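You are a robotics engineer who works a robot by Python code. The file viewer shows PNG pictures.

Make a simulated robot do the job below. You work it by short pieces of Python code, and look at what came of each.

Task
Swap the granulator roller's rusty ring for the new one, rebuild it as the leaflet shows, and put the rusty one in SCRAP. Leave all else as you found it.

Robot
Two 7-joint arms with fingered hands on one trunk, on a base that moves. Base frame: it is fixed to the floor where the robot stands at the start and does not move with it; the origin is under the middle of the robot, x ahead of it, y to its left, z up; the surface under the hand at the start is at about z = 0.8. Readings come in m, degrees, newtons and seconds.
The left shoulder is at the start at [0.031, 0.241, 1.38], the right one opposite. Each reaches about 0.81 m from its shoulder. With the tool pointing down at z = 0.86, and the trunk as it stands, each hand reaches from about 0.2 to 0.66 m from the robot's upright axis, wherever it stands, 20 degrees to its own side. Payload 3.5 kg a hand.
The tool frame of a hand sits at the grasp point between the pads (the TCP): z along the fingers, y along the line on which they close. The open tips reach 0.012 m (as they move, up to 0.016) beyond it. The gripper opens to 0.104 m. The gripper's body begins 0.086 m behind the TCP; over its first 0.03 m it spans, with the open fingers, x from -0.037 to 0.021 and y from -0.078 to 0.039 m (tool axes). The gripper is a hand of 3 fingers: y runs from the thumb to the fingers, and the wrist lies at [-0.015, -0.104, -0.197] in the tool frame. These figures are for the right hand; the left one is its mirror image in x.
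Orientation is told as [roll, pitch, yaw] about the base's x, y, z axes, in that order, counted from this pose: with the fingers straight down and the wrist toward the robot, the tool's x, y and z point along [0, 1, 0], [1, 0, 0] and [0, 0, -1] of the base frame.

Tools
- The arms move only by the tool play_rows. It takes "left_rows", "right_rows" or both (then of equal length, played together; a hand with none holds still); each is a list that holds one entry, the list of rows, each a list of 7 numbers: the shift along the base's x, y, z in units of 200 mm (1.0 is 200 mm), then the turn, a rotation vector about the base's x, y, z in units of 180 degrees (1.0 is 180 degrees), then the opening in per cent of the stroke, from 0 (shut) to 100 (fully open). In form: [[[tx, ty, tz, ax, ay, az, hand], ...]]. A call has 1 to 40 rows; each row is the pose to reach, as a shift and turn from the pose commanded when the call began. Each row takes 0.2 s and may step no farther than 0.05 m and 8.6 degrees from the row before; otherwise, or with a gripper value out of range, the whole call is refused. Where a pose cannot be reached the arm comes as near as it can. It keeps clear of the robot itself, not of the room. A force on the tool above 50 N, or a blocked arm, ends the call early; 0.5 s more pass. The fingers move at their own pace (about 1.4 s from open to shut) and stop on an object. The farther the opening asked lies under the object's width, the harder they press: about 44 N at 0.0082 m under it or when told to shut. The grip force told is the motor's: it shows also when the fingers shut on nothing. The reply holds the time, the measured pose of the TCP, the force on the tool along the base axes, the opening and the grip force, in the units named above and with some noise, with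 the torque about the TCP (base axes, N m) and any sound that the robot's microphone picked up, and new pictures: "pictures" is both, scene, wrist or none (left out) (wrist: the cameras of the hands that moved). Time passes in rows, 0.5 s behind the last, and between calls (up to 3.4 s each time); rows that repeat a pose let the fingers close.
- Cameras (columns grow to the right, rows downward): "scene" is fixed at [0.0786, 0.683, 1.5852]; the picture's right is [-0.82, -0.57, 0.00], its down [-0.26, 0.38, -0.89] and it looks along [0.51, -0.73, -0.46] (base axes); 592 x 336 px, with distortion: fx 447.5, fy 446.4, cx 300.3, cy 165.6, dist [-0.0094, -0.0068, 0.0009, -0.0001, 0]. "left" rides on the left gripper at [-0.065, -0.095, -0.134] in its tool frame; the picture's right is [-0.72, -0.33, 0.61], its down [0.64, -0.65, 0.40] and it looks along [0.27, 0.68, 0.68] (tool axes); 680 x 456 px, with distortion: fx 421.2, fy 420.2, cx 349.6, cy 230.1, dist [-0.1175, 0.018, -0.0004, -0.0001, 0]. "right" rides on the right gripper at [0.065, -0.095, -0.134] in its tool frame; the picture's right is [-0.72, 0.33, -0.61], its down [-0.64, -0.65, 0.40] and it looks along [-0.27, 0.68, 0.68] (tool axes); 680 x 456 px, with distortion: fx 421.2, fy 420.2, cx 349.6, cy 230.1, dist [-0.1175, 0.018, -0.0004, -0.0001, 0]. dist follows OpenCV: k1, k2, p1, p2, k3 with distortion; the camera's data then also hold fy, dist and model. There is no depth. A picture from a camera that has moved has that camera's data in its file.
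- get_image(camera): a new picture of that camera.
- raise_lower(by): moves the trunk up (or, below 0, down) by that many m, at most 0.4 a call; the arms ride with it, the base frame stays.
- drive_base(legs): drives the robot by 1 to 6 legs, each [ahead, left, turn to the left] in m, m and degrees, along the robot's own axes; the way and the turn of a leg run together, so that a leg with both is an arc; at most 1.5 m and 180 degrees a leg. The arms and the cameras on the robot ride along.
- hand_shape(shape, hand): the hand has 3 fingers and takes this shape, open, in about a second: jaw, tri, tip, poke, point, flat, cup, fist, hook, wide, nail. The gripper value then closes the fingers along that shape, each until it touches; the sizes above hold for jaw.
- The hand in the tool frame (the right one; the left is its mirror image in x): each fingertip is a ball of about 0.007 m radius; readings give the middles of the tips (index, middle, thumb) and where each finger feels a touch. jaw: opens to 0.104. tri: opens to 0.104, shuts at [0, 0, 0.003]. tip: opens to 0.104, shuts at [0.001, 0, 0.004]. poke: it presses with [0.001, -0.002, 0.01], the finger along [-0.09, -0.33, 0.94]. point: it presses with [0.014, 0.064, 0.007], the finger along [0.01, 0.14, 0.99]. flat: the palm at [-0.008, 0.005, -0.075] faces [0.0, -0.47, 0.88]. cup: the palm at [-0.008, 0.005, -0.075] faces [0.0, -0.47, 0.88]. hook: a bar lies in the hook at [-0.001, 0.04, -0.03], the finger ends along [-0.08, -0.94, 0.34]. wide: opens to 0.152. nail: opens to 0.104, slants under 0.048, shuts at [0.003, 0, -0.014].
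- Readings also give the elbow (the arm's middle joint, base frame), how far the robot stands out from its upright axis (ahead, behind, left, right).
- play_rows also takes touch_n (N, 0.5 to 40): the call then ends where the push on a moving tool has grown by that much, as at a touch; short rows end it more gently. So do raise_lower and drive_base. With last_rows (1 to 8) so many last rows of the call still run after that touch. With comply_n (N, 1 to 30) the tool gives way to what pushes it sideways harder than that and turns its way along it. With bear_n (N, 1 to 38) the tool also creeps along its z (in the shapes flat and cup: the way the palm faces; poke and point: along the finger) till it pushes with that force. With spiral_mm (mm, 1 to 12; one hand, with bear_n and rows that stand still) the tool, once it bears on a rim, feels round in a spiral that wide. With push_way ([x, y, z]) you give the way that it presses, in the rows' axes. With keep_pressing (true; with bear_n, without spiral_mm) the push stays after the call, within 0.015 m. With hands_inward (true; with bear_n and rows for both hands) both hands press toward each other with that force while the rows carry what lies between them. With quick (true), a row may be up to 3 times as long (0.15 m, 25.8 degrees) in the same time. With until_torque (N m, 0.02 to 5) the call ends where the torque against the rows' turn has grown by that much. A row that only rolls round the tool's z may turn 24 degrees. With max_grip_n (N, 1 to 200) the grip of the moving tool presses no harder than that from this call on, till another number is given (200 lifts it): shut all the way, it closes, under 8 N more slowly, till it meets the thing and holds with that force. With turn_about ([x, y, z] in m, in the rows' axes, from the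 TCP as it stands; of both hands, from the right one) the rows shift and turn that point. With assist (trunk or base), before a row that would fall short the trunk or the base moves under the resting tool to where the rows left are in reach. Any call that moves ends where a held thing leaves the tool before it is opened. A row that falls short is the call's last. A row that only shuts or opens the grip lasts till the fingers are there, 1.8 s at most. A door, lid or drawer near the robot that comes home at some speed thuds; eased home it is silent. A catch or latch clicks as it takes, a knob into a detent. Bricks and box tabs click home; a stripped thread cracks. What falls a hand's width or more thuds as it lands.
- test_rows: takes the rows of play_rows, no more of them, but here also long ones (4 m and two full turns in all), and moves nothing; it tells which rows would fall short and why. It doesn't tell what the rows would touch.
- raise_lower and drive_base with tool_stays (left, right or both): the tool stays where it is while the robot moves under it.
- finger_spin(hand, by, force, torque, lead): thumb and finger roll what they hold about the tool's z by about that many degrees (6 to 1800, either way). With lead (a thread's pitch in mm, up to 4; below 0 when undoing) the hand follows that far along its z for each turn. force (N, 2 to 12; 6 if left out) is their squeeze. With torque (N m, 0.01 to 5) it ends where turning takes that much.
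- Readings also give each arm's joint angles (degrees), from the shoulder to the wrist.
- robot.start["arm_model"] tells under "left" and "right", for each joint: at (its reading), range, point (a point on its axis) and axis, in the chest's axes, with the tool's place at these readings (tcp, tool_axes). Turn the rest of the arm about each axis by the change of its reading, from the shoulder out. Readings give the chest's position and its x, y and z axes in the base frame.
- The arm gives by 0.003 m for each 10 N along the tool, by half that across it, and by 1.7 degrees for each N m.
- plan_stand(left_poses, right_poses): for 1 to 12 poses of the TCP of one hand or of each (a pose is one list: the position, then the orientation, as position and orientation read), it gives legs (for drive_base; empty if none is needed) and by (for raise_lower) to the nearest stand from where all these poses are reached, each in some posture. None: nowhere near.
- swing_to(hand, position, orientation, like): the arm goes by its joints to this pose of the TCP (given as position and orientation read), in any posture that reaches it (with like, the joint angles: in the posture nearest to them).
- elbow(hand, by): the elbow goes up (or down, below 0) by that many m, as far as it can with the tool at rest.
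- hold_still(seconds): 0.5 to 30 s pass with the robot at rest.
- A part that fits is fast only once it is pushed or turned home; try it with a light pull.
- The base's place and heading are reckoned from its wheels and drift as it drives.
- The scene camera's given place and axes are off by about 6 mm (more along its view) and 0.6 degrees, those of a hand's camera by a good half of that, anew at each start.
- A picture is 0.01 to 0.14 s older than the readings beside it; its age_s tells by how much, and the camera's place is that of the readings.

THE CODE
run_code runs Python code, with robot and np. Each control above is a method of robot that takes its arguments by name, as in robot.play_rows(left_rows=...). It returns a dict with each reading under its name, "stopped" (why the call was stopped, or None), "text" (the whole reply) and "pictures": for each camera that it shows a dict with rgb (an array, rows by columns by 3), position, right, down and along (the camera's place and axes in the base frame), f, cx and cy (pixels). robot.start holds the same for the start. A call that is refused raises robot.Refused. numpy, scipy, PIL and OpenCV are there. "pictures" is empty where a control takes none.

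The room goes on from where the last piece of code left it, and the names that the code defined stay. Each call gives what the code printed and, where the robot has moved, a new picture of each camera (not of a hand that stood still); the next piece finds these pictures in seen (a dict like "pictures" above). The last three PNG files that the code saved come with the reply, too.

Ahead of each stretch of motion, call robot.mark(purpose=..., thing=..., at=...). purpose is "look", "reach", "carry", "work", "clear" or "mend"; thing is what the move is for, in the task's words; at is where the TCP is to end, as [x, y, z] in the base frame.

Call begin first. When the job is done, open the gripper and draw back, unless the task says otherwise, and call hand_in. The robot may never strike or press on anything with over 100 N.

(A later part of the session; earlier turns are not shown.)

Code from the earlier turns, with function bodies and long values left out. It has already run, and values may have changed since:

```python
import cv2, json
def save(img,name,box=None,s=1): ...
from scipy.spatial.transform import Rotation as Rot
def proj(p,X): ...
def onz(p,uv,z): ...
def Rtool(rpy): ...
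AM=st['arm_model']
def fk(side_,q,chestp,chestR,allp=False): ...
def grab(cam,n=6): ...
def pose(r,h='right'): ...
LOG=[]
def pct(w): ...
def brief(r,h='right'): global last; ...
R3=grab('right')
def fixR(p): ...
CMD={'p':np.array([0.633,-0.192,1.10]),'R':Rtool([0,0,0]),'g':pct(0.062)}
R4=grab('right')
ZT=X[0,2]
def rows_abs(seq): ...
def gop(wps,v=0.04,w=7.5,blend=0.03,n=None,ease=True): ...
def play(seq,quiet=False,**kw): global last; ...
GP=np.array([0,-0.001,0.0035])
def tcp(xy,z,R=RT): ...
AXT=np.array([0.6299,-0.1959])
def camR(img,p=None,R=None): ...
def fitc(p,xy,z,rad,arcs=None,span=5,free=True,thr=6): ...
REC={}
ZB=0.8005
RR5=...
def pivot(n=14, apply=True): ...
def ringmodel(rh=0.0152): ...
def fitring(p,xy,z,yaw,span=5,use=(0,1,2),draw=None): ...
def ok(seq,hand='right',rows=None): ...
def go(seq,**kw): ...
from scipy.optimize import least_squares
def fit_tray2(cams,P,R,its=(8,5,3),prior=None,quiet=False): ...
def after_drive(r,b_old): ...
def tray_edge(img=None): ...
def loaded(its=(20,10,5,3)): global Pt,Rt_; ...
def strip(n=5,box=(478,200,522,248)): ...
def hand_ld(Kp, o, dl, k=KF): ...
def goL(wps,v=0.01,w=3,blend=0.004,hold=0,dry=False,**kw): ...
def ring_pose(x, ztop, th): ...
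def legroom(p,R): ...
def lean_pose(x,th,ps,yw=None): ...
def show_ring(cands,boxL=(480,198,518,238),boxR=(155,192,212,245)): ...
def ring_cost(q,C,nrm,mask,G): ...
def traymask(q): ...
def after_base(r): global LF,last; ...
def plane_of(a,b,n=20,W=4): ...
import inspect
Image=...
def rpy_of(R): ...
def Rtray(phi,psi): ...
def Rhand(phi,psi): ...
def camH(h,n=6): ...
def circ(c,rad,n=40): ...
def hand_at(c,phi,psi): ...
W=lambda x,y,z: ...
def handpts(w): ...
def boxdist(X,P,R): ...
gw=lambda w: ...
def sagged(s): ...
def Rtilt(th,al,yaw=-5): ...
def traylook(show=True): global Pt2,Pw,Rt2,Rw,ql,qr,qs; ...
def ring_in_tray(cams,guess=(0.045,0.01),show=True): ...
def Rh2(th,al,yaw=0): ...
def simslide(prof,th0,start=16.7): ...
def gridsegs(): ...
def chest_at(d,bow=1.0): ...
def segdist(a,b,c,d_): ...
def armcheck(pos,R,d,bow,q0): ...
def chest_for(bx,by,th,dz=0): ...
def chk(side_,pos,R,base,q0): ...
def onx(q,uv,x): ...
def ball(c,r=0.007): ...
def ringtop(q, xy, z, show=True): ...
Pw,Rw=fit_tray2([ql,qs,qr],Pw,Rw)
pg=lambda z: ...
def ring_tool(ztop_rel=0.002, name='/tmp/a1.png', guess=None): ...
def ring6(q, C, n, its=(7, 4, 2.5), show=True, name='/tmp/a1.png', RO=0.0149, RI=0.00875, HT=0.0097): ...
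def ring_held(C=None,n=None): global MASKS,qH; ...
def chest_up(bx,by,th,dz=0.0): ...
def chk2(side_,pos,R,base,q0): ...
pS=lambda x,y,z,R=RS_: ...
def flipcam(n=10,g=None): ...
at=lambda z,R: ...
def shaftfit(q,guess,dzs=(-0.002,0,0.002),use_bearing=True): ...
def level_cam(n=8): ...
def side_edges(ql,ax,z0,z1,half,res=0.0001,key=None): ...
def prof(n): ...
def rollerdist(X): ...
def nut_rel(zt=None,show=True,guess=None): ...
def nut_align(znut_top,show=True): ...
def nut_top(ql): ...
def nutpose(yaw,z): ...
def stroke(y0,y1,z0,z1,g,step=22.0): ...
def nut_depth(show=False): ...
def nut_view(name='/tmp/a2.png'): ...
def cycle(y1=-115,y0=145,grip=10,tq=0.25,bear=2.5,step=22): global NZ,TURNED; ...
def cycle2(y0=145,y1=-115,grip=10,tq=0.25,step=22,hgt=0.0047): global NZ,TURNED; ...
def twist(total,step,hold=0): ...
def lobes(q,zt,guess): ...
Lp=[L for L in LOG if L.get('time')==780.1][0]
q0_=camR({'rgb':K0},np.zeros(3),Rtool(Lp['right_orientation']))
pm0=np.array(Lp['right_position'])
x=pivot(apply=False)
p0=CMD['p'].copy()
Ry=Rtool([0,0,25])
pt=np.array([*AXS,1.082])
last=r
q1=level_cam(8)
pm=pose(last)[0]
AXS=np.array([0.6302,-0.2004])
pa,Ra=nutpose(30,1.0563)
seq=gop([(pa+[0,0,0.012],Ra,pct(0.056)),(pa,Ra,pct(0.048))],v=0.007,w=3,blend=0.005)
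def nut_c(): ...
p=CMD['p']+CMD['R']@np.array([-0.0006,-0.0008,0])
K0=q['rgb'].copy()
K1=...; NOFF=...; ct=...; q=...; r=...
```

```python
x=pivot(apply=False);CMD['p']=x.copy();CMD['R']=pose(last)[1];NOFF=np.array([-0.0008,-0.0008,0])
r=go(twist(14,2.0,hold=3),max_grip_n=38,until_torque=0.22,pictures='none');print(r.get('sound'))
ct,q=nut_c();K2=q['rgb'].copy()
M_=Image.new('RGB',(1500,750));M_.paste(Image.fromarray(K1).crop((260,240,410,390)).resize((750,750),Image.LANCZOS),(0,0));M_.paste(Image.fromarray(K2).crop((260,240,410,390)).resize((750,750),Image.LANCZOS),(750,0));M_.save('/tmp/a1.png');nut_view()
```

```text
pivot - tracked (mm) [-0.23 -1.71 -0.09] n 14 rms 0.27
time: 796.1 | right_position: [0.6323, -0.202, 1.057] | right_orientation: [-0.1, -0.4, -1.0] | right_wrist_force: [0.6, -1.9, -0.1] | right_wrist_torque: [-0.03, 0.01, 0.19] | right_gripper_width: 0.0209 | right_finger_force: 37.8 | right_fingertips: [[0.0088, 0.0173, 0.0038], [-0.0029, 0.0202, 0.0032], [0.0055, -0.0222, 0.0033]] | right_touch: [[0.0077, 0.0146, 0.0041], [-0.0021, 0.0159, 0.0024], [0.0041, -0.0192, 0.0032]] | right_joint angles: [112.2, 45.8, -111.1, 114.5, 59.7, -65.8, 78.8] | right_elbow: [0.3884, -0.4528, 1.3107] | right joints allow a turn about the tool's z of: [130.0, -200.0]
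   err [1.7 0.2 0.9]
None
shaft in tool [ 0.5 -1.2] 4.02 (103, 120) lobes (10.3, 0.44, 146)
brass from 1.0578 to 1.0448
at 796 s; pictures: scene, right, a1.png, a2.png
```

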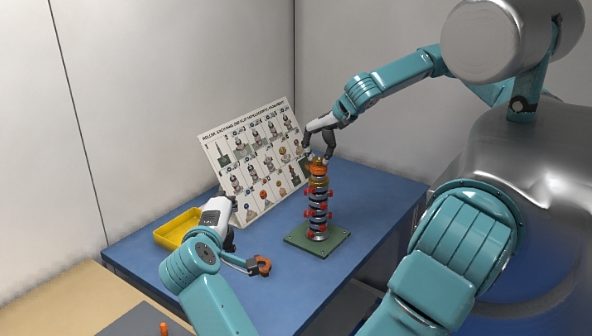

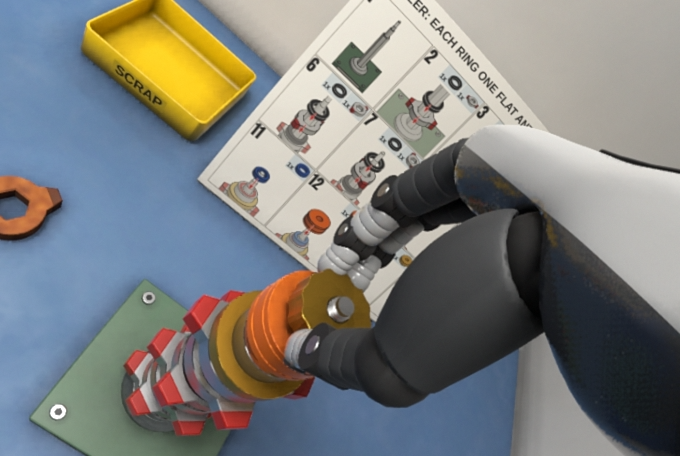

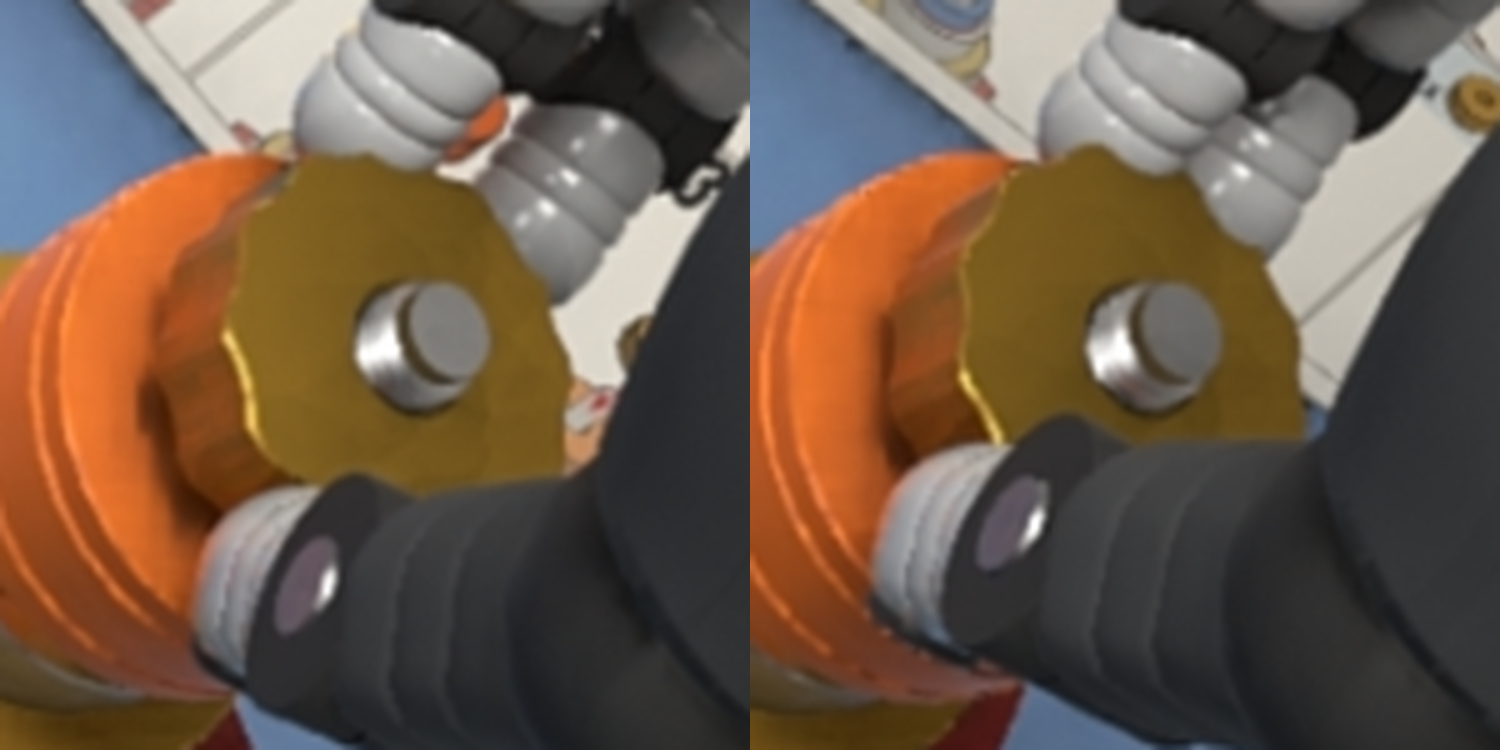

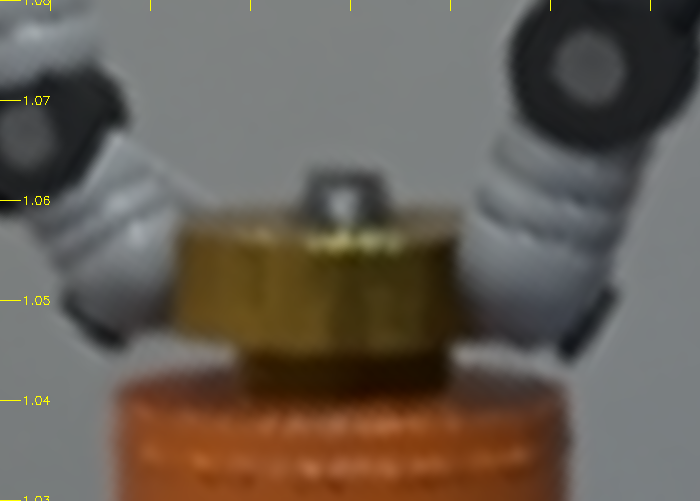

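```python
robot.mark(purpose='clear',thing='nut',at=[float(v) for v in np.round(CMD['p'],3)])
r=play([(CMD['p'].copy(),CMD['R'],pct(0.052))],pictures='none')
def protrusion(q,c0,ztip):
    ot=fitc(q,c0,ztip,0.004,span=5);ot=fitc(q,ot[0],ztip,0.004,span=2.5)
    zt=ztip-0.0052;c=ot[0].copy()
    an=np.radians(np.arange(0,360,1.5));im=cv2.GaussianBlur(q['rgb'].astype(np.float32),(0,0),0.6);rs=np.arange(0.0156,0.0194,0.00005)
    X=np.stack([c[0]+rs[None]*np.cos(an)[:,None],c[1]+rs[None]*np.sin(an)[:,None],np.full((len(an),len(rs)),zt)],-1)
    uv=proj(q,X.reshape(-1,3)).reshape(len(an),len(rs),2).astype(np.float32);v=cv2.remap(im,uv[...,0],uv[...,1],cv2.INTER_CUBIC)
    g=np.linalg.norm(v[:,12:]-v[:,:-12],axis=2);k=g.argmax(1);rr=rs[k+6];ins=v[:,0];okk=(k>0)&(k<g.shape[1]-1)&(g.max(1)>12)&(ins[:,1]>1.7*ins[:,2])
    f=lambda x:(x[0]+x[1]*np.cos(an[okk])+x[2]*np.sin(an[okk])+x[3]*np.cos(12*an[okk])+x[4]*np.sin(12*an[okk])-rr[okk])/0.0002
    s=least_squares(f,[0.0172,0,0,0,0],loss='cauchy',x_scale=1e-3)
    u=c-q['position'][:2];L=np.linalg.norm(u);u/=L;slope=L/(q['position'][2]-zt)
    return 'protrusion %.2f mm, lateral %.2f, r %.2f, tip r %.2f, phase %.1f, n %d'%(5.2-(s.x[1:3]@u)/slope*1000,(s.x[1:3]@[-u[1],u[0]])*1000,s.x[0]*1000,ot[1]*1000,np.degrees(np.arctan2(s.x[4],s.x[3]))/12,okk.sum())
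qN=level_cam(12);pm=pose(last)[0]
print('now  ',protrusion(qN,AXS-pm[:2],ZT-pm[2]))
for nm in ('R3','R4'): print(nm,protrusion(fixR(globals()[nm]),np.array(AXT[:2]),ZT))
M_=Image.new('RGB',(1500,750));M_.paste(Image.fromarray(R4['rgb']).crop((260,240,410,390)).resize((750,750),Image.LANCZOS),(0,0));M_.paste(Image.fromarray(qN['rgb']).crop((260,240,410,390)).resize((750,750),Image.LANCZOS),(750,0));M_.save('/tmp/a1.png')
```

```text
time: 798.3 | right_position: [0.6301, -0.2037, 1.0551] | right_orientation: [0.0, -0.2, -1.3] | right_wrist_force: [0.6, -0.1, -0.2] | right_mean force: [0.58, -0.39, 0.36] | right_wrist_torque: [-0.02, -0.02, 0.0] | right_gripper_width: 0.0523 | right_finger_force: 0.1 | right_fingertips: [[0.0089, 0.0331, 0.0041], [-0.0086, 0.0333, 0.0038], [-0.0002, -0.0338, 0.0026]] | right_joint angles: [112.2, 45.9, -111.1, 114.9, 59.5, -66.1, 79.3] | right_elbow: [0.3873, -0.4524, 1.3097] | right joints allow a turn about the tool's z of: [130.0, -200.0]
   err [-0.5 -1.5 -1. ]
now   protrusion 4.57 mm, lateral -0.06, r 17.38, tip r 4.64, phase 12.0, n 227
R3 protrusion 4.40 mm, lateral 0.06, r 17.45, tip r 4.51, phase 3.6, n 185
R4 protrusion 4.47 mm, lateral 0.10, r 17.51, tip r 4.64, phase 3.2, n 233
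at 798 s; pictures: scene, right, a1.png
```

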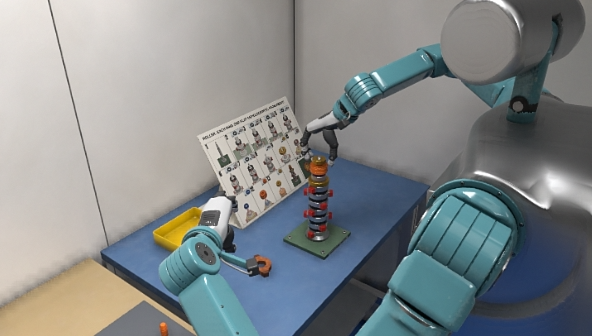

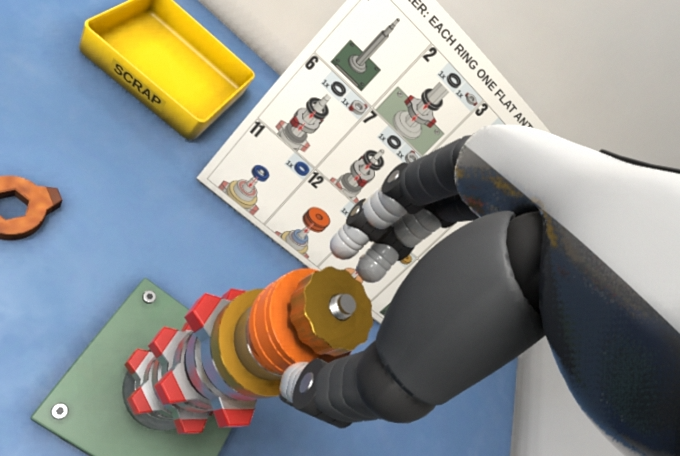

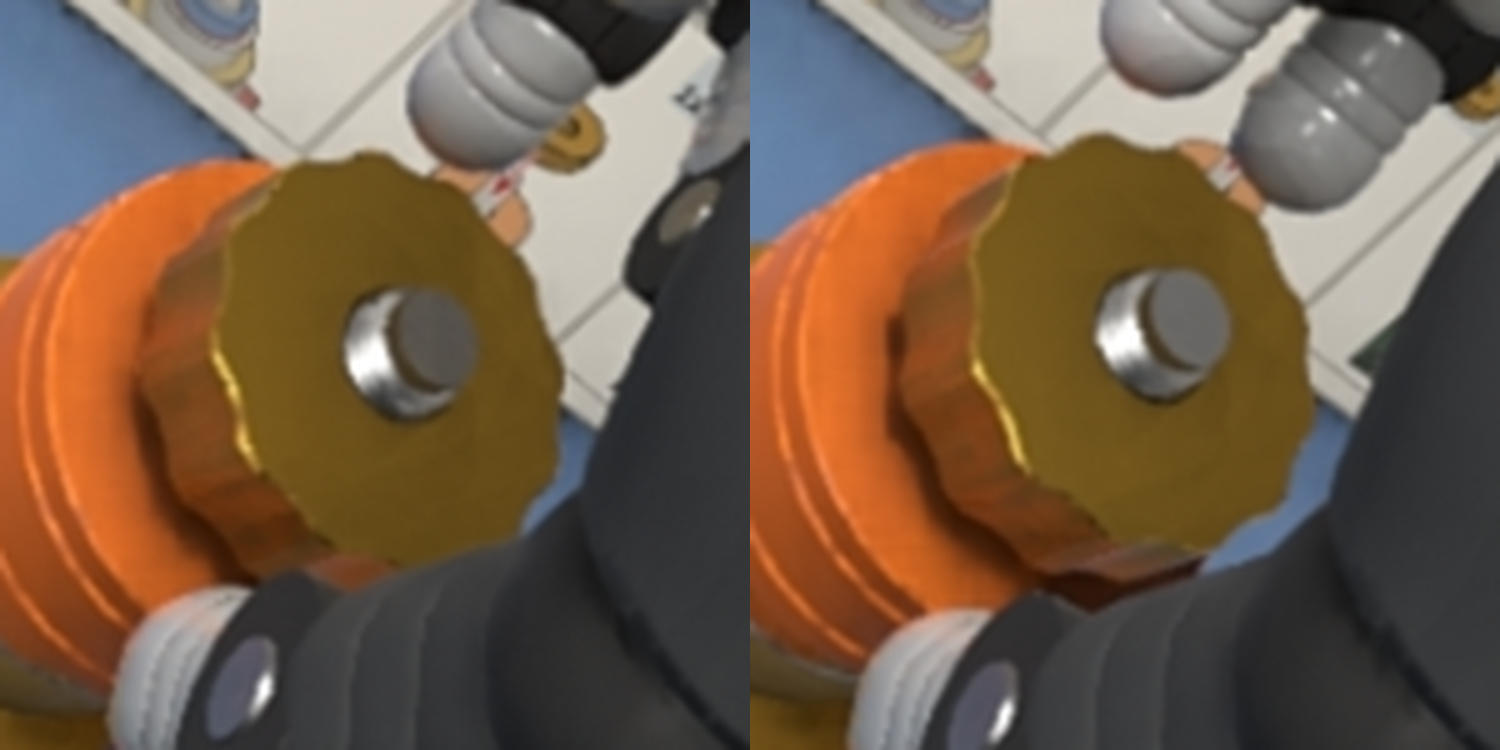

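```python
qr=camH('right',8)
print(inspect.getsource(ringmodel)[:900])
print(REC['rusty']['r']['right_gripper_width'],REC['rusty']['r']['right_finger_force'],REC['new']['r']['right_gripper_width'],REC['new']['r']['right_position'],REC['new']['r']['right_orientation'])
Pq,Rq=fit_tray2([qr],Pw,Rw,its=(14,8,5,3));print('tray',np.round(Pq,4))
q0n=np.array(last['right_joint angles'])
for base in [(0.205,0.19,0,0),(0.205,0.19,10,0),(0.205,0.2,15,0)]:
    print(base);q=q0n
    for nm,pos,R in [('up',[0.747,0.093,1.085],Rtool([0,0,10])),('over',tcp([0.68,-0.01],0.87,RR5),RR5),('pick',tcp([0.68,-0.01],0.811,RR5),RR5),('mid',[0.82,0.0,0.88],Rtool([35,0,-45])),('tray',[0.925,0.002,0.818],Rtool([35,0,-58]))]:
        q,e,el,ds=chk2('right',pos,R,base,q);print('  ',nm,q,e,el,ds)
```

```text
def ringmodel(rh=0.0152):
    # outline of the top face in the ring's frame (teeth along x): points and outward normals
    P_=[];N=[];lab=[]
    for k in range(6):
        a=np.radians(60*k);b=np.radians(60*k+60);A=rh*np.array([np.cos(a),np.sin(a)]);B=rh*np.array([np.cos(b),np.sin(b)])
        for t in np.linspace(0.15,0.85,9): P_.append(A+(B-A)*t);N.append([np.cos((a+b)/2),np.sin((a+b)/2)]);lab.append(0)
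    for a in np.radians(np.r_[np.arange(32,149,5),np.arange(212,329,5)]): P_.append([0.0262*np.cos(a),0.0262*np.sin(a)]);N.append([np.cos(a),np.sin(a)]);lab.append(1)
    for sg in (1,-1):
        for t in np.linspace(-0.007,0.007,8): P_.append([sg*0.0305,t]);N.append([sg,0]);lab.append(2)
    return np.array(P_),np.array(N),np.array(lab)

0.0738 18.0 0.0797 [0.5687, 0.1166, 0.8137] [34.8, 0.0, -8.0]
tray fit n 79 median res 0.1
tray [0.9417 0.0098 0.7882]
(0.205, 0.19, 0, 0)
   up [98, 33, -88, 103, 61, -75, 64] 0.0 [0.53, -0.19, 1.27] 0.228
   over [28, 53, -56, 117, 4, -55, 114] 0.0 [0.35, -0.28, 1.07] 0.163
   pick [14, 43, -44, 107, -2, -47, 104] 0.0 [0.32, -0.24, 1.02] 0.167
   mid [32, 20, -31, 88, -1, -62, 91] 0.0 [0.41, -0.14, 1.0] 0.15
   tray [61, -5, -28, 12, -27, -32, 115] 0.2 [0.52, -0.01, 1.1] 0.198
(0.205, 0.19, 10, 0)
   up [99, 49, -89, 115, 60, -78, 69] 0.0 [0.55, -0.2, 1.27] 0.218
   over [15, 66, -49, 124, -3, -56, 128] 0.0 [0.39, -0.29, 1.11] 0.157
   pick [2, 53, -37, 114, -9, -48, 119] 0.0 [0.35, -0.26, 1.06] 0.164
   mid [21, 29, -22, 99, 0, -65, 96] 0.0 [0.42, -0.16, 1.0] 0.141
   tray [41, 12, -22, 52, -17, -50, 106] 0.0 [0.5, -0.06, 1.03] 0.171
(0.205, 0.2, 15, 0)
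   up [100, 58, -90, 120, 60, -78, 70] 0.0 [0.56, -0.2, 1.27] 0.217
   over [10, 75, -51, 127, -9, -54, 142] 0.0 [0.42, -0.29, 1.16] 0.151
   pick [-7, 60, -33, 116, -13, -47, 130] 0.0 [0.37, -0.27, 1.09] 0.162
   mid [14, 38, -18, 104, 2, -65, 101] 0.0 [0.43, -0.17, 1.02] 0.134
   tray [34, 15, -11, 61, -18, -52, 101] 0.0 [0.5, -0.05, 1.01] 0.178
at 798 s; pictures: none, as the robot has not moved
```

```python
import inspect
tgt=np.array([CMD['p'][0],CMD['p'][1],1.095])
seq=gop([(tgt,CMD['R'],CMD['g'])],v=0.02)
print(len(seq),[np.round(s[0],4) for s in seq])
print(ok(seq))
```

```text
4 [array([ 0.6306, -0.2022,  1.061 ]), array([ 0.6306, -0.2022,  1.0756]), array([ 0.6306, -0.2022,  1.0902]), array([ 0.6306, -0.2022,  1.095 ])]
True
at 798 s; pictures: scene
```

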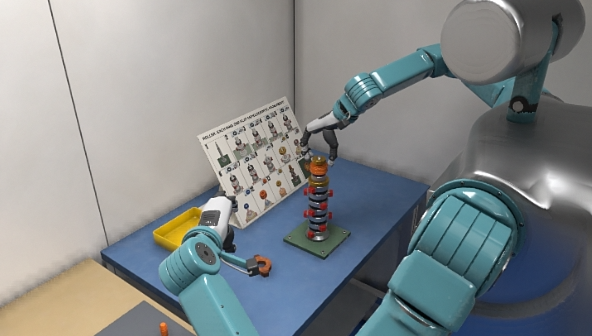

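```python
robot.mark(purpose='clear',thing='roller nut',at=[float(x) for x in tgt])
r=go(seq,pictures='both')
print(rollerdist(handpts(0.052)@CMD['R'].T+CMD['p']) if False else '')
```

```text
time: 799.4 | right_position: [0.6321, -0.2031, 1.0954] | right_orientation: [0.0, -0.1, -1.3] | right_wrist_force: [0.9, -0.4, -0.6] | right_wrist_torque: [-0.06, 0.02, 0.02] | right_gripper_width: 0.0523 | right_finger_force: 0.0 | right_fingertips: [[0.0089, 0.0331, 0.0041], [-0.0086, 0.0333, 0.0038], [-0.0002, -0.0338, 0.0026]] | right_joint angles: [116.8, 46.2, -109.6, 114.3, 65.6, -68.0, 75.9] | right_elbow: [0.38, -0.4516, 1.3298] | right joints allow a turn about the tool's z of: [140.0, -190.0]
   err [ 1.5 -0.9  0.4]

at 799 s; pictures: scene, right
```

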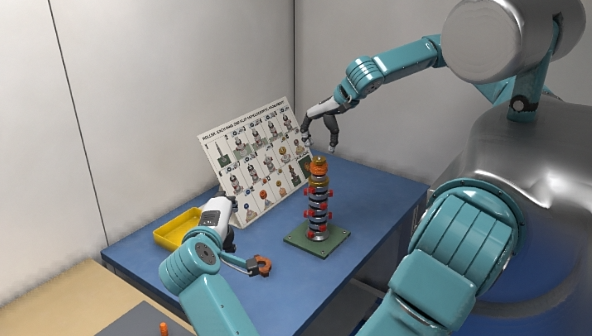

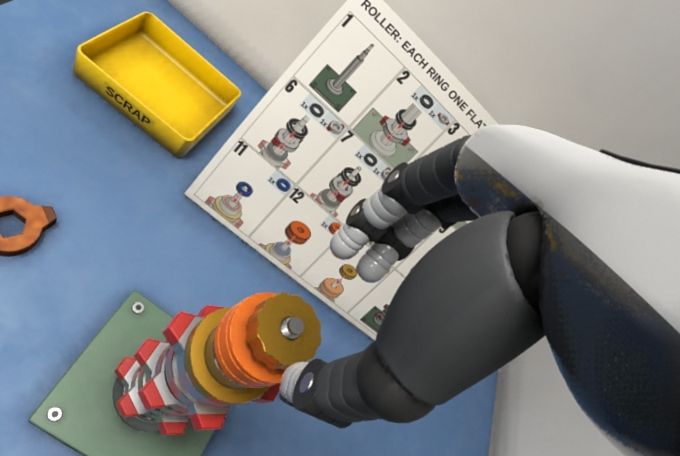

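```python
prev=None
for L in LOG:
    b=L.get('robot x, y, heading')
    if b is None: continue
    if prev is None or np.linalg.norm(np.array(b[:2])-prev[:2])>0.02 or abs(b[2]-prev[2])>3:
        print(L['time'],b,L.get('stands out'),L.get('stopped'))
        prev=np.array(b)
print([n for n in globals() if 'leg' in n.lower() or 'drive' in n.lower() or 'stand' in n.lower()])
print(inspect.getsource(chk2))
```

```text
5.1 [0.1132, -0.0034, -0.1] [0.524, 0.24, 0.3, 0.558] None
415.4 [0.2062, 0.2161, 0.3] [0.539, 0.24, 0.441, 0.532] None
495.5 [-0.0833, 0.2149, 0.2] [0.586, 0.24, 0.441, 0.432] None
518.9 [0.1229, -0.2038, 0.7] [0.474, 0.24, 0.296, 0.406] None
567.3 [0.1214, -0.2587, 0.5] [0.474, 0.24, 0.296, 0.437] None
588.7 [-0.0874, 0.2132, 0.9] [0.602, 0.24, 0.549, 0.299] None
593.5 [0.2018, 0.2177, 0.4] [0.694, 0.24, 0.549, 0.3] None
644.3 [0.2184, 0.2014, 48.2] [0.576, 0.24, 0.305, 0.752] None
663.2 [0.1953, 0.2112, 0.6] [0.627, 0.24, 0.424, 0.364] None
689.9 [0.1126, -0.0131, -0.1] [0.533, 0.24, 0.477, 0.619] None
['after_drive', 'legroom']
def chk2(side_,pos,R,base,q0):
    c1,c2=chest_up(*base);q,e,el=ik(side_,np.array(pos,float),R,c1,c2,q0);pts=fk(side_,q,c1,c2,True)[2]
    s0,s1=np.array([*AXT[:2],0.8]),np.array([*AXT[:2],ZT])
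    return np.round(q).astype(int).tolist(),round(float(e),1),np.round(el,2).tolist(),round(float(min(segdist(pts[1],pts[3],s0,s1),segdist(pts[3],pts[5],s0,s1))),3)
at 799 s; pictures: none, as the robot has not moved
```

```python
b=np.array(last['robot x, y, heading']);goal=np.array([0.205,0.19,10.])
ph=np.radians(goal[2]-b[2]);th=np.radians(b[2])
V=np.array([[np.sin(ph),-(1-np.cos(ph))],[1-np.cos(ph),np.sin(ph)]])/ph
Rz=np.array([[np.cos(th),-np.sin(th)],[np.sin(th),np.cos(th)]])
al=np.linalg.solve(Rz@V,goal[:2]-b[:2]);print(al,np.degrees(ph))
robot.mark(purpose='reach',thing='rusty ring',at=[0.680,-0.010,0.815])
r=robot.drive_base(legs=[[float(al[0]),float(al[1]),float(np.degrees(ph))]])
last=r;LOG.append({k:v for k,v in r.items() if k!='pictures'});after_drive(r,np.zeros(3));print(r['text'])
if not r['stopped']:
    r=robot.hand_shape(shape='tip',hand='right');brief(r);after_drive(r,np.zeros(3));CMD['g']=100.
```

```text
[0.1077 0.1914] 10.4
time: 801.4
left_position: [0.6513, 0.4426, 1.0618]
left_orientation: [-10.2, -40.6, -38.6]
left_wrist_force: [0.0, -0.9, 0.7]
left_wrist_torque: [0.02, 0.0, 0.01]
left_gripper_width: 0.0618
left_finger_force: 0.1
left_shape: jaw
left_fingertips: [[-0.0053, 0.038, 0.0041], [0.0112, 0.0381, 0.0037], [-0.001, -0.0402, 0.0026]]
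left_joint angles: [20.0, 33.7, -2.2, 110.2, 89.9, -58.6, -35.5]
left_elbow: [0.2709, 0.6091, 1.022]
right_position: [0.7453, 0.0918, 1.094]
right_orientation: [-0.1, -0.3, 9.3]
right_wrist_force: [0.2, -0.5, 0.5]
right_wrist_torque: [-0.02, 0.02, 0.01]
right_gripper_width: 0.0523
right_finger_force: 0.1
right_shape: tri
right_fingertips: [[0.0089, 0.0331, 0.0041], [-0.0086, 0.0333, 0.0038], [-0.0002, -0.0338, 0.0026]]
right_joint angles: [116.7, 46.1, -109.6, 114.3, 65.5, -68.1, 76.0]
right_elbow: [0.5465, -0.2021, 1.3282]
trunk travel left (down, up): [-0.351, 0.403]
robot x, y, heading: [0.1995, 0.1828, 10.3]
stands out: [0.584, 0.24, 0.477, 0.507]
chest position: [0.2344, 0.1899, 1.2569]
chest axes: [[0.9796, 0.1795, -0.0907], [-0.1803, 0.9836, -0.0006], [0.0891, 0.0169, 0.9959]]
time: 802.3 | right_position: [0.7451, 0.0917, 1.0942] | right_orientation: [0.0, -0.4, 9.3] | right_wrist_force: [0.2, 0.2, 0.1] | right_wrist_torque: [-0.02, -0.02, 0.02] | right_gripper_width: 0.0968 | right_finger_force: 0.1 | right_fingertips: [[-0.0004, 0.0575, 0.0018], [-0.0097, -0.0036, -0.0437], [-0.0005, -0.0596, 0.002]] | right_joint angles: [116.7, 46.1, -109.6, 114.3, 65.6, -68.1, 76.0] | right_elbow: [0.5446, -0.1988, 1.3318]
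at 802 s; pictures: scene, right, left
```

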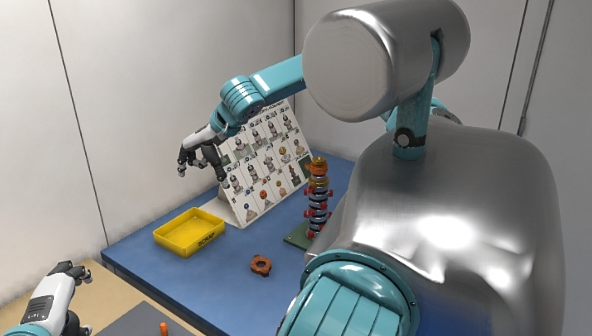

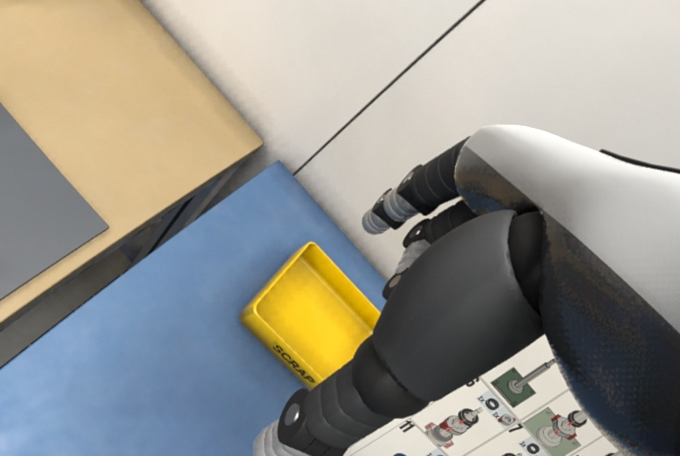

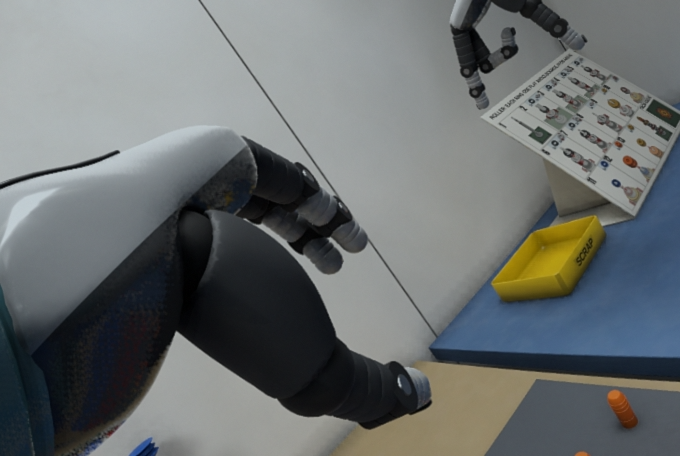

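```python
print(GP, rpy_of(RR5))
XYR=np.array([0.680,-0.010])
pa=tcp(XYR,ZB+0.0105+0.045,RR5)
seq=gop([(np.array([0.70,0.03,0.95]),RR5,pct(0.098)),(pa,RR5,pct(0.098))],v=0.04,w=7.5,blend=0.05)
print(len(seq),pa)
t=robot.test_rows(right_rows=[rows_abs(seq)]);print(t['text'])
q0=np.array(last['right_joint angles']);c1=np.array(last['chest position']);c2=np.array(last['chest axes'])
for s in seq:
    X=handpts(0.098)@s[1].T+s[0]
    print(np.round(s[0],3),np.round(rpy_of(s[1])),round(rollerdist(X),3),round(X[:,2].min(),3))
```

```text
[ 0.     -0.001   0.0035] [ 35.   0. -31.]
12 [ 0.6798 -0.0122  0.8589]
every row is in reach
right fingertips at the last pose, as now bent (base frame): [[0.73, -0.042, 0.857], [0.658, -0.04, 0.892], [0.629, 0.019, 0.858]]
[0.744 0.09  1.09 ] [ 1. -1.  8.] 0.239 1.077
[0.739 0.084 1.076] [ 4. -2.  4.] 0.229 1.061
[0.733 0.076 1.057] [ 9. -3. -1.] 0.218 1.041
[0.728 0.068 1.038] [13. -3. -6.] 0.205 1.021
[0.722 0.06  1.02 ] [ 18.  -3. -12.] 0.19 1.002
[0.716 0.052 1.001] [ 23.  -3. -17.] 0.174 0.984
[0.71  0.044 0.982] [ 27.  -2. -22.] 0.147 0.965
[0.703 0.032 0.956] [ 32.  -1. -27.] 0.114 0.937
[0.694 0.018 0.923] [ 35.  -0. -31.] 0.076 0.903
[0.687 0.003 0.891] [ 35.   0. -31.] 0.054 0.871
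[ 0.682 -0.009  0.867] [ 35.   0. -31.] 0.043 0.847
[ 0.68  -0.012  0.859] [ 35.   0. -31.] 0.039 0.839
at 804 s; pictures: scene
```

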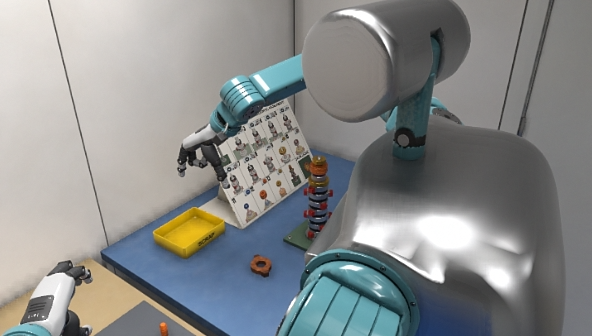

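```python
q=np.array(last['right_joint angles']);base=last['robot x, y, heading'];dmin=1
for s in seq:
    o=chk2('right',s[0],s[1],base,q);q=np.array(o[0],float);dmin=min(dmin,o[3]);print(o)
if dmin>0.12:
    robot.mark(purpose='reach',thing='rusty ring',at=[float(x) for x in tcp(XYR,ZB+0.0105,RR5)])
    r=go(seq,pictures='both')
```

```text
([100, 49, -89, 115, 59, -78, 72], 0.0, [0.55, -0.21, 1.27], 0.222)
([95, 51, -87, 118, 55, -78, 77], 0.0, [0.54, -0.22, 1.25], 0.208)
([89, 54, -84, 122, 49, -78, 85], 0.0, [0.53, -0.23, 1.23], 0.191)
([81, 57, -79, 125, 43, -77, 91], 0.0, [0.52, -0.24, 1.21], 0.175)
([70, 59, -73, 127, 36, -77, 97], 0.0, [0.5, -0.26, 1.18], 0.162)
([58, 60, -65, 129, 29, -77, 102], 0.0, [0.48, -0.26, 1.16], 0.152)
([43, 60, -54, 131, 22, -76, 106], 0.0, [0.46, -0.27, 1.13], 0.15)
([25, 57, -41, 131, 14, -74, 107], 0.0, [0.42, -0.27, 1.09], 0.156)
([10, 52, -29, 129, 7, -68, 105], 0.0, [0.37, -0.26, 1.06], 0.167)
([0, 47, -22, 126, 4, -62, 100], 0.0, [0.34, -0.25, 1.04], 0.171)
([-6, 43, -17, 123, 2, -56, 96], 0.0, [0.31, -0.24, 1.03], 0.168)
([-9, 36, -11, 122, 3, -55, 87], 0.0, [0.29, -0.22, 1.01], 0.167)
time: 807.4 | right_position: [0.6786, -0.0111, 0.8586] | right_orientation: [35.2, 0.2, -30.8] | right_wrist_force: [-0.6, 0.0, 0.0] | right_wrist_torque: [0.01, -0.04, -0.01] | right_gripper_width: 0.0962 | right_finger_force: 0.1 | right_fingertips: [[0.0002, 0.0547, 0.0034], [-0.0091, -0.0036, -0.0471], [-0.0002, -0.056, 0.0021]] | right_joint angles: [69.5, 66.4, -115.9, 121.6, -9.6, -57.7, 157.9] | right_elbow: [0.4667, -0.279, 1.1806] | right joints allow a turn about the tool's z of: [110.0, -60.0]
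   err [-1.2  1.1 -0.3]
at 807 s; pictures: scene, right
```

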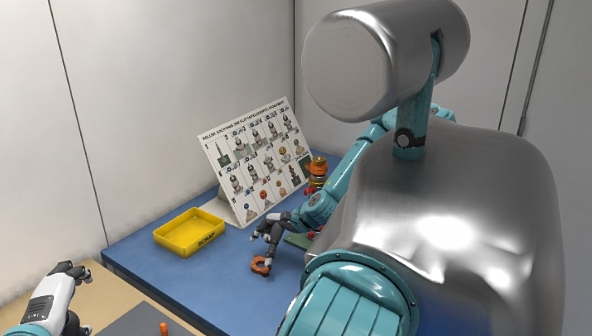

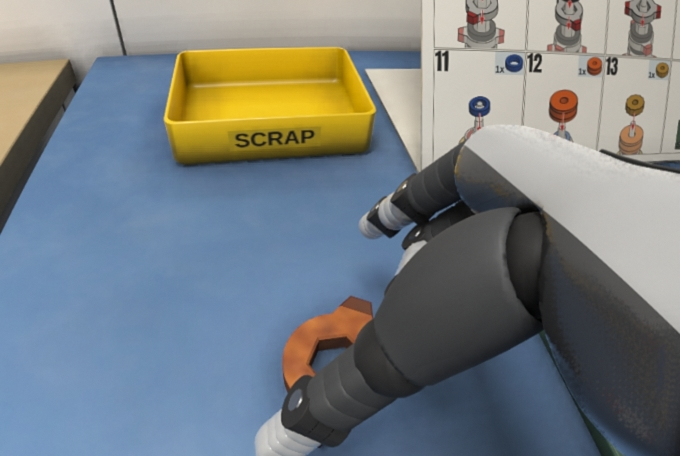

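```python
def armclear(r):
    q=np.array(r['right_joint angles']);c1=np.array(r['chest position']);c2=np.array(r['chest axes']).T
    p,R,pts=fk('right',q,c1,c2,True)
    s0,s1=np.array([*AXT[:2],0.8]),np.array([*AXT[:2],ZT])
    return np.round(p,3),np.round(pts[3],3),np.round(pts[5],3),round(float(min(segdist(pts[1],pts[3],s0,s1),segdist(pts[3],pts[5],s0,s1))),3)
print(AXT,armclear(last))
qR=camH('right')
for yaw in (-31,):
    print(fitring(qR,XYR,0.8145,yaw,span=8,draw='a.png'))
sc=robot.get_image(camera='scene')
qs=sc['pictures']['scene'] if 'pictures' in sc else sc
print(qs.keys())
```

```text
[ 0.6299 -0.1959] (array([ 0.679, -0.011,  0.86 ]), array([ 0.468, -0.282,  1.181]), array([ 0.526, -0.066,  1.012]), 0.136)
(array([ 0.6798, -0.0129]), np.float64(-29.78), array([-1.16,  0.57,  0.5 ]), 56, 118)
dict_keys(['position', 'right', 'down', 'along', 'f', 'cx', 'cy', 'fy', 'dist', 'model', 'age_s', 'rgb'])
at 807 s; pictures: a.png
```

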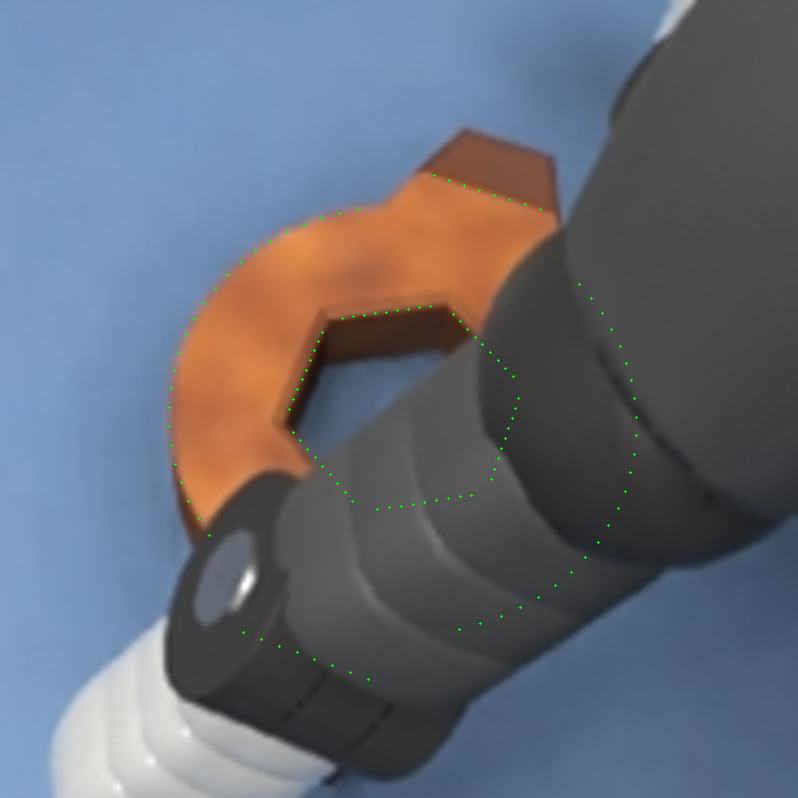

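```python
c1=np.array(last['chest position']);c2=np.array(last['chest axes']).T
rg=np.array(AM['right']['range']);print(rg.tolist())
def track(q,seq,wmid=0.0,W=None):
    out=[];q=np.array(q,float);mid=rg.mean(1);half=(rg[:,1]-rg[:,0])/2
    for p,R,g in seq:
        qp=q.copy()
        def f(x):
            pp,RR=fk('right',x,c1,c2)
            return np.r_[(pp-p)*1000,Rot.from_matrix(RR@R.T).as_rotvec()*200,0.02*(x-qp),wmid*((x-mid)/half)**3]
        so=least_squares(f,np.clip(q,rg[:,0]+.5,rg[:,1]-.5),bounds=(rg[:,0],rg[:,1]));q=so.x
        pts=fk('right',q,c1,c2,True)[2];s0,s1=np.array([*AXT[:2],0.8]),np.array([*AXT[:2],ZT])
        out.append((np.round(q).astype(int).tolist(),round(float(np.linalg.norm(so.fun[:6])),1),np.round(pts[3],3).tolist(),np.round(pts[5],3).tolist(),round(float(min(segdist(pts[1],pts[3],s0,s1),segdist(pts[3],pts[5],s0,s1))),3)))
    return out
for wm in (0,0.1):
    print(wm,track([116.7,46.1,-109.6,114.3,65.6,-68.1,76.0],seq,wm)[-1])
XYR=np.array([0.6798,-0.0129]);RG=Rtool([35,0,-30]);RT2=Rtool([35,0,-58]);XYT=np.array([0.927,0.003])
pg=tcp(XYR,ZB+0.0105,RG)
s1_=gop([(pg,RG,None)],v=0.02)
def plan_carry(mid1,mid2):
    sv=dict(CMD);CMD['p']=pg.copy();CMD['R']=RG
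    s=gop([(mid1[0],mid1[1],None),(mid2[0],mid2[1],None),(tcp(XYT,0.84,RT2),RT2,None)],v=0.035,w=6,blend=0.04)
    CMD.update(sv);return s
s2_=plan_carry((pg+[0.01,0.02,0.075],Rtool([35,0,-36])),(tcp(XYT,0.885,RT2),RT2))
for wm in (0,0.1):
    for o in track(last['right_joint angles'],s1_+s2_,wm): print(wm,o)
```

```text
[[-66.0, 170.0], [-23.0, 147.0], [-147.0, 147.0], [2.0, 144.0], [-164.0, 164.0], [-115.0, 115.0], [-172.0, 172.0]]
0 ([71, 66, -117, 121, -10, -58, 159], 0.0, [0.47, -0.281, 1.182], [0.526, -0.066, 1.012], 0.135)
0.1 ([70, 66, -116, 121, -10, -58, 158], 0.0, [0.469, -0.282, 1.181], [0.526, -0.066, 1.012], 0.135)
0 ([69, 66, -116, 121, -10, -58, 158], 0.0, [0.469, -0.281, 1.179], [0.526, -0.066, 1.008], 0.135)
0 ([68, 65, -116, 119, -12, -57, 160], 0.0, [0.471, -0.278, 1.173], [0.526, -0.068, 0.997], 0.134)
0 ([66, 63, -116, 116, -14, -56, 162], 0.0, [0.473, -0.274, 1.166], [0.526, -0.07, 0.982], 0.132)
0 ([64, 62, -116, 114, -16, -55, 163], 0.0, [0.475, -0.27, 1.16], [0.526, -0.071, 0.97], 0.132)
0 ([64, 62, -117, 113, -16, -55, 164], 0.0, [0.475, -0.269, 1.158], [0.526, -0.072, 0.967], 0.132)
0 ([65, 62, -116, 114, -15, -56, 163], 0.0, [0.475, -0.27, 1.162], [0.527, -0.068, 0.975], 0.131)
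0 ([68, 63, -115, 119, -10, -60, 160], 0.0, [0.477, -0.272, 1.17], [0.528, -0.056, 0.999], 0.132)
0 ([71, 63, -114, 123, -3, -65, 157], 0.0, [0.484, -0.27, 1.179], [0.537, -0.04, 1.029], 0.133)
0 ([74, 60, -111, 119, 4, -67, 156], 0.0, [0.498, -0.259, 1.183], [0.565, -0.027, 1.041], 0.122)
0 ([75, 57, -110, 113, 8, -66, 156], 0.0, [0.511, -0.245, 1.182], [0.597, -0.018, 1.041], 0.111)
0 ([76, 53, -108, 106, 12, -64, 155], 0.0, [0.525, -0.229, 1.18], [0.629, -0.01, 1.041], 0.103)
0 ([77, 49, -107, 98, 16, -63, 154], 0.0, [0.538, -0.211, 1.179], [0.662, -0.002, 1.041], 0.101)
0 ([78, 44, -106, 89, 20, -61, 152], 0.0, [0.55, -0.19, 1.176], [0.696, 0.007, 1.041], 0.104)
0 ([78, 39, -104, 78, 24, -59, 150], 0.0, [0.562, -0.166, 1.172], [0.73, 0.015, 1.041], 0.111)
0 ([76, 33, -103, 65, 27, -55, 148], 0.0, [0.571, -0.134, 1.161], [0.761, 0.022, 1.029], 0.12)
0 ([74, 29, -104, 59, 26, -52, 149], 0.0, [0.57, -0.119, 1.147], [0.764, 0.023, 1.004], 0.12)
0 ([73, 29, -104, 57, 25, -51, 150], 0.0, [0.569, -0.115, 1.142], [0.764, 0.023, 0.996], 0.121)
0.1 ([69, 66, -116, 121, -10, -58, 158], 0.0, [0.469, -0.281, 1.178], [0.526, -0.066, 1.008], 0.135)
0.1 ([67, 65, -116, 119, -12, -57, 160], 0.0, [0.47, -0.278, 1.173], [0.526, -0.068, 0.997], 0.134)
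0.1 ([65, 64, -116, 116, -14, -56, 162], 0.0, [0.472, -0.274, 1.165], [0.526, -0.07, 0.982], 0.133)
0.1 ([64, 62, -116, 114, -16, -55, 163], 0.0, [0.474, -0.271, 1.16], [0.526, -0.071, 0.97], 0.132)
0.1 ([63, 62, -116, 113, -16, -55, 163], 0.0, [0.474, -0.269, 1.158], [0.526, -0.072, 0.967], 0.132)
0.1 ([64, 62, -115, 114, -15, -56, 162], 0.0, [0.474, -0.27, 1.16], [0.527, -0.068, 0.975], 0.132)
0.1 ([67, 63, -114, 119, -10, -60, 159], 0.0, [0.476, -0.272, 1.169], [0.528, -0.056, 0.999], 0.133)
0.1 ([70, 63, -112, 123, -3, -65, 156], 0.0, [0.482, -0.271, 1.178], [0.537, -0.04, 1.029], 0.133)
0.1 ([73, 60, -110, 119, 4, -67, 155], 0.0, [0.496, -0.26, 1.18], [0.565, -0.027, 1.041], 0.122)
0.1 ([74, 57, -108, 113, 8, -66, 155], 0.0, [0.509, -0.246, 1.179], [0.597, -0.018, 1.041], 0.11)
0.1 ([75, 53, -107, 106, 12, -65, 154], 0.0, [0.523, -0.23, 1.177], [0.629, -0.01, 1.041], 0.103)
0.1 ([76, 49, -105, 98, 16, -63, 153], 0.0, [0.536, -0.212, 1.175], [0.662, -0.002, 1.041], 0.1)
0.1 ([76, 44, -104, 89, 20, -62, 151], 0.0, [0.548, -0.191, 1.172], [0.696, 0.007, 1.041], 0.102)
0.1 ([77, 39, -103, 78, 23, -59, 149], 0.0, [0.56, -0.167, 1.169], [0.73, 0.015, 1.041], 0.109)
0.1 ([75, 33, -102, 65, 26, -56, 147], 0.0, [0.569, -0.135, 1.158], [0.761, 0.022, 1.029], 0.118)
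0.1 ([73, 30, -102, 59, 25, -52, 148], 0.0, [0.568, -0.12, 1.144], [0.764, 0.023, 1.004], 0.119)
0.1 ([72, 29, -102, 57, 24, -51, 148], 0.0, [0.567, -0.116, 1.139], [0.764, 0.023, 0.996], 0.119)
at 807 s; pictures: none, as the robot has not moved
```

```python
for uv in ((181,50),(345,47),(377,111),(163,123)):
    print(uv,np.round(onz(qR,np.array(uv,float),0.8385),4))
seq=gop([(pg,RG,pct(0.098))],v=0.012)
print(len(seq),pg)
robot.mark(purpose='reach',thing='rusty ring',at=[float(x) for x in pg])
r=go(seq,touch_n=5,pictures='both')
print(armclear(r))
```

```text
(181, 50) [0.9991 0.0803 0.8385]
(345, 47) [ 0.9979 -0.0794  0.8385]
(377, 111) [ 0.8706 -0.0798  0.8385]
(163, 123) [0.8674 0.082  0.8385]
6 [ 0.6797 -0.0151  0.8139]
time: 809.9 | right_position: [0.6794, -0.0132, 0.8226] | right_orientation: [35.1, 0.0, -30.3] | right_wrist_force: [0.3, 0.4, 0.3] | right_wrist_torque: [-0.01, -0.08, 0.03] | right_gripper_width: 0.097 | right_finger_force: 0.1 | right_fingertips: [[0.0, 0.0566, 0.0032], [-0.0091, -0.0036, -0.0471], [-0.0002, -0.056, 0.0021]] | right_touch: [[-0.0047, 0.0583, 0.0069], -, -] | right_joint angles: [60.1, 63.4, -110.6, 114.2, -14.9, -54.9, 160.2] | right_elbow: [0.4654, -0.2737, 1.1566] | right joints allow a turn about the tool's z of: [130.0, -50.0] | stopped in row 6 (right hand): the force on the tool changed by as much as was asked; the commanded pose now lies on the row's line, as far along as the tool got
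STOPPED at [ 0.6797 -0.0146  0.8227] off line 0.0014
(array([ 0.679, -0.015,  0.824]), array([ 0.465, -0.275,  1.158]), array([ 0.525, -0.071,  0.976]), 0.136)
at 810 s; pictures: scene, right
```

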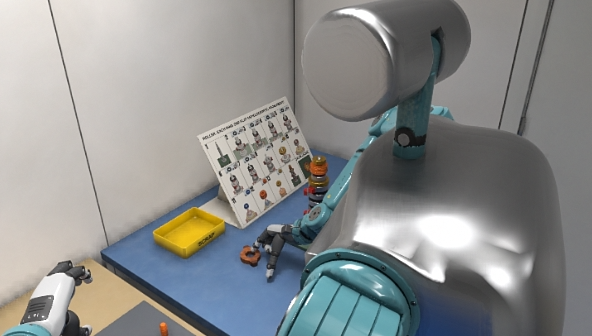

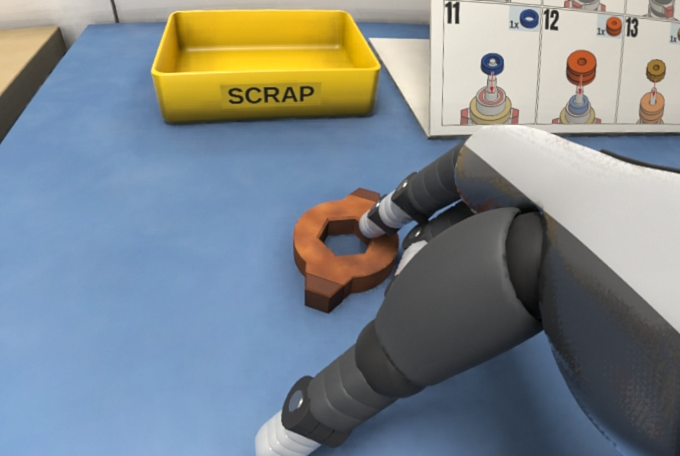

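```python
q2=camH('right')
c=onz(q2,np.array([345,240.]),0.8145);print(c)
print(fitring(q2,c[:2],-0+0.8145,-25,span=8,draw='a.png'))
qs2=grab('scene',6)
print(onz(qs2,np.array([250,254.]),0.8145),onz(qs,np.array([261,264.]),0.8145))
from PIL import Image
A=Image.fromarray(qs['rgb'][215:300,220:340].astype(np.uint8)).resize((720,510),Image.BICUBIC);B=Image.fromarray(np.clip(qs2['rgb'][215:300,220:340],0,255).astype(np.uint8)).resize((720,510),Image.BICUBIC)
W=Image.new('RGB',(1440,510));W.paste(A,(0,0));W.paste(B,(720,0));W.save('b.png')
p,R=pose(last)
print([np.round(p+R@np.array(t),4) for t in last['right_fingertips']])
print(last['text'])
```

```text
[ 0.7245 -0.0262  0.8145]
(array([ 0.7272, -0.0272]), np.float64(-30.32), array([-0.9 ,  0.61, -1.25]), 79, 118)
[ 0.7385 -0.0294  0.8145] [ 0.6879 -0.0143  0.8145]
[array([ 0.7292, -0.0402,  0.82  ]), array([ 0.6589, -0.0412,  0.8559]), array([0.6316, 0.016 , 0.8208])]
time: 809.9
left_position: [0.6509, 0.4427, 1.0621]
left_orientation: [-10.1, -40.6, -38.7]
left_wrist_force: [0.4, 1.1, 0.1]
left_wrist_torque: [0.01, 0.01, -0.01]
left_gripper_width: 0.0618
left_finger_force: 0.1
left_shape: jaw
left_fingertips: [[-0.0053, 0.038, 0.0041], [0.0112, 0.0381, 0.0037], [-0.001, -0.0402, 0.0026]]
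left_joint angles: [19.9, 33.6, -2.2, 110.1, 89.9, -58.6, -35.7]
left_elbow: [0.2679, 0.6111, 1.0231]
right_position: [0.6794, -0.0132, 0.8226]
right_orientation: [35.1, 0.0, -30.3]
right_wrist_force: [0.3, 0.4, 0.3]
right_wrist_torque: [-0.01, -0.08, 0.03]
right_gripper_width: 0.097
right_finger_force: 0.1
right_shape: tip
right_fingertips: [[0.0, 0.0566, 0.0032], [-0.0091, -0.0036, -0.0471], [-0.0002, -0.056, 0.0021]]
right_touch: [[-0.0047, 0.0583, 0.0069], -, -]
right_joint angles: [60.1, 63.4, -110.6, 114.2, -14.9, -54.9, 160.2]
right_elbow: [0.4654, -0.2737, 1.1566]
right joints allow a turn about the tool's z of: [130.0, -50.0]
trunk travel left (down, up): [-0.352, 0.402]
robot x, y, heading: [0.1997, 0.1833, 10.3]
stands out: [0.533, 0.24, 0.476, 0.569]
chest position: [0.233, 0.1891, 1.2592]
chest axes: [[0.9797, 0.1797, -0.0893], [-0.1804, 0.9836, -0.0002], [0.0878, 0.0163, 0.996]]
stopped in row 6 (right hand): the force on the tool changed by as much as was asked; the commanded pose now lies on the row's line, as far along as the tool got
at 810 s; pictures: a.png, b.png
```

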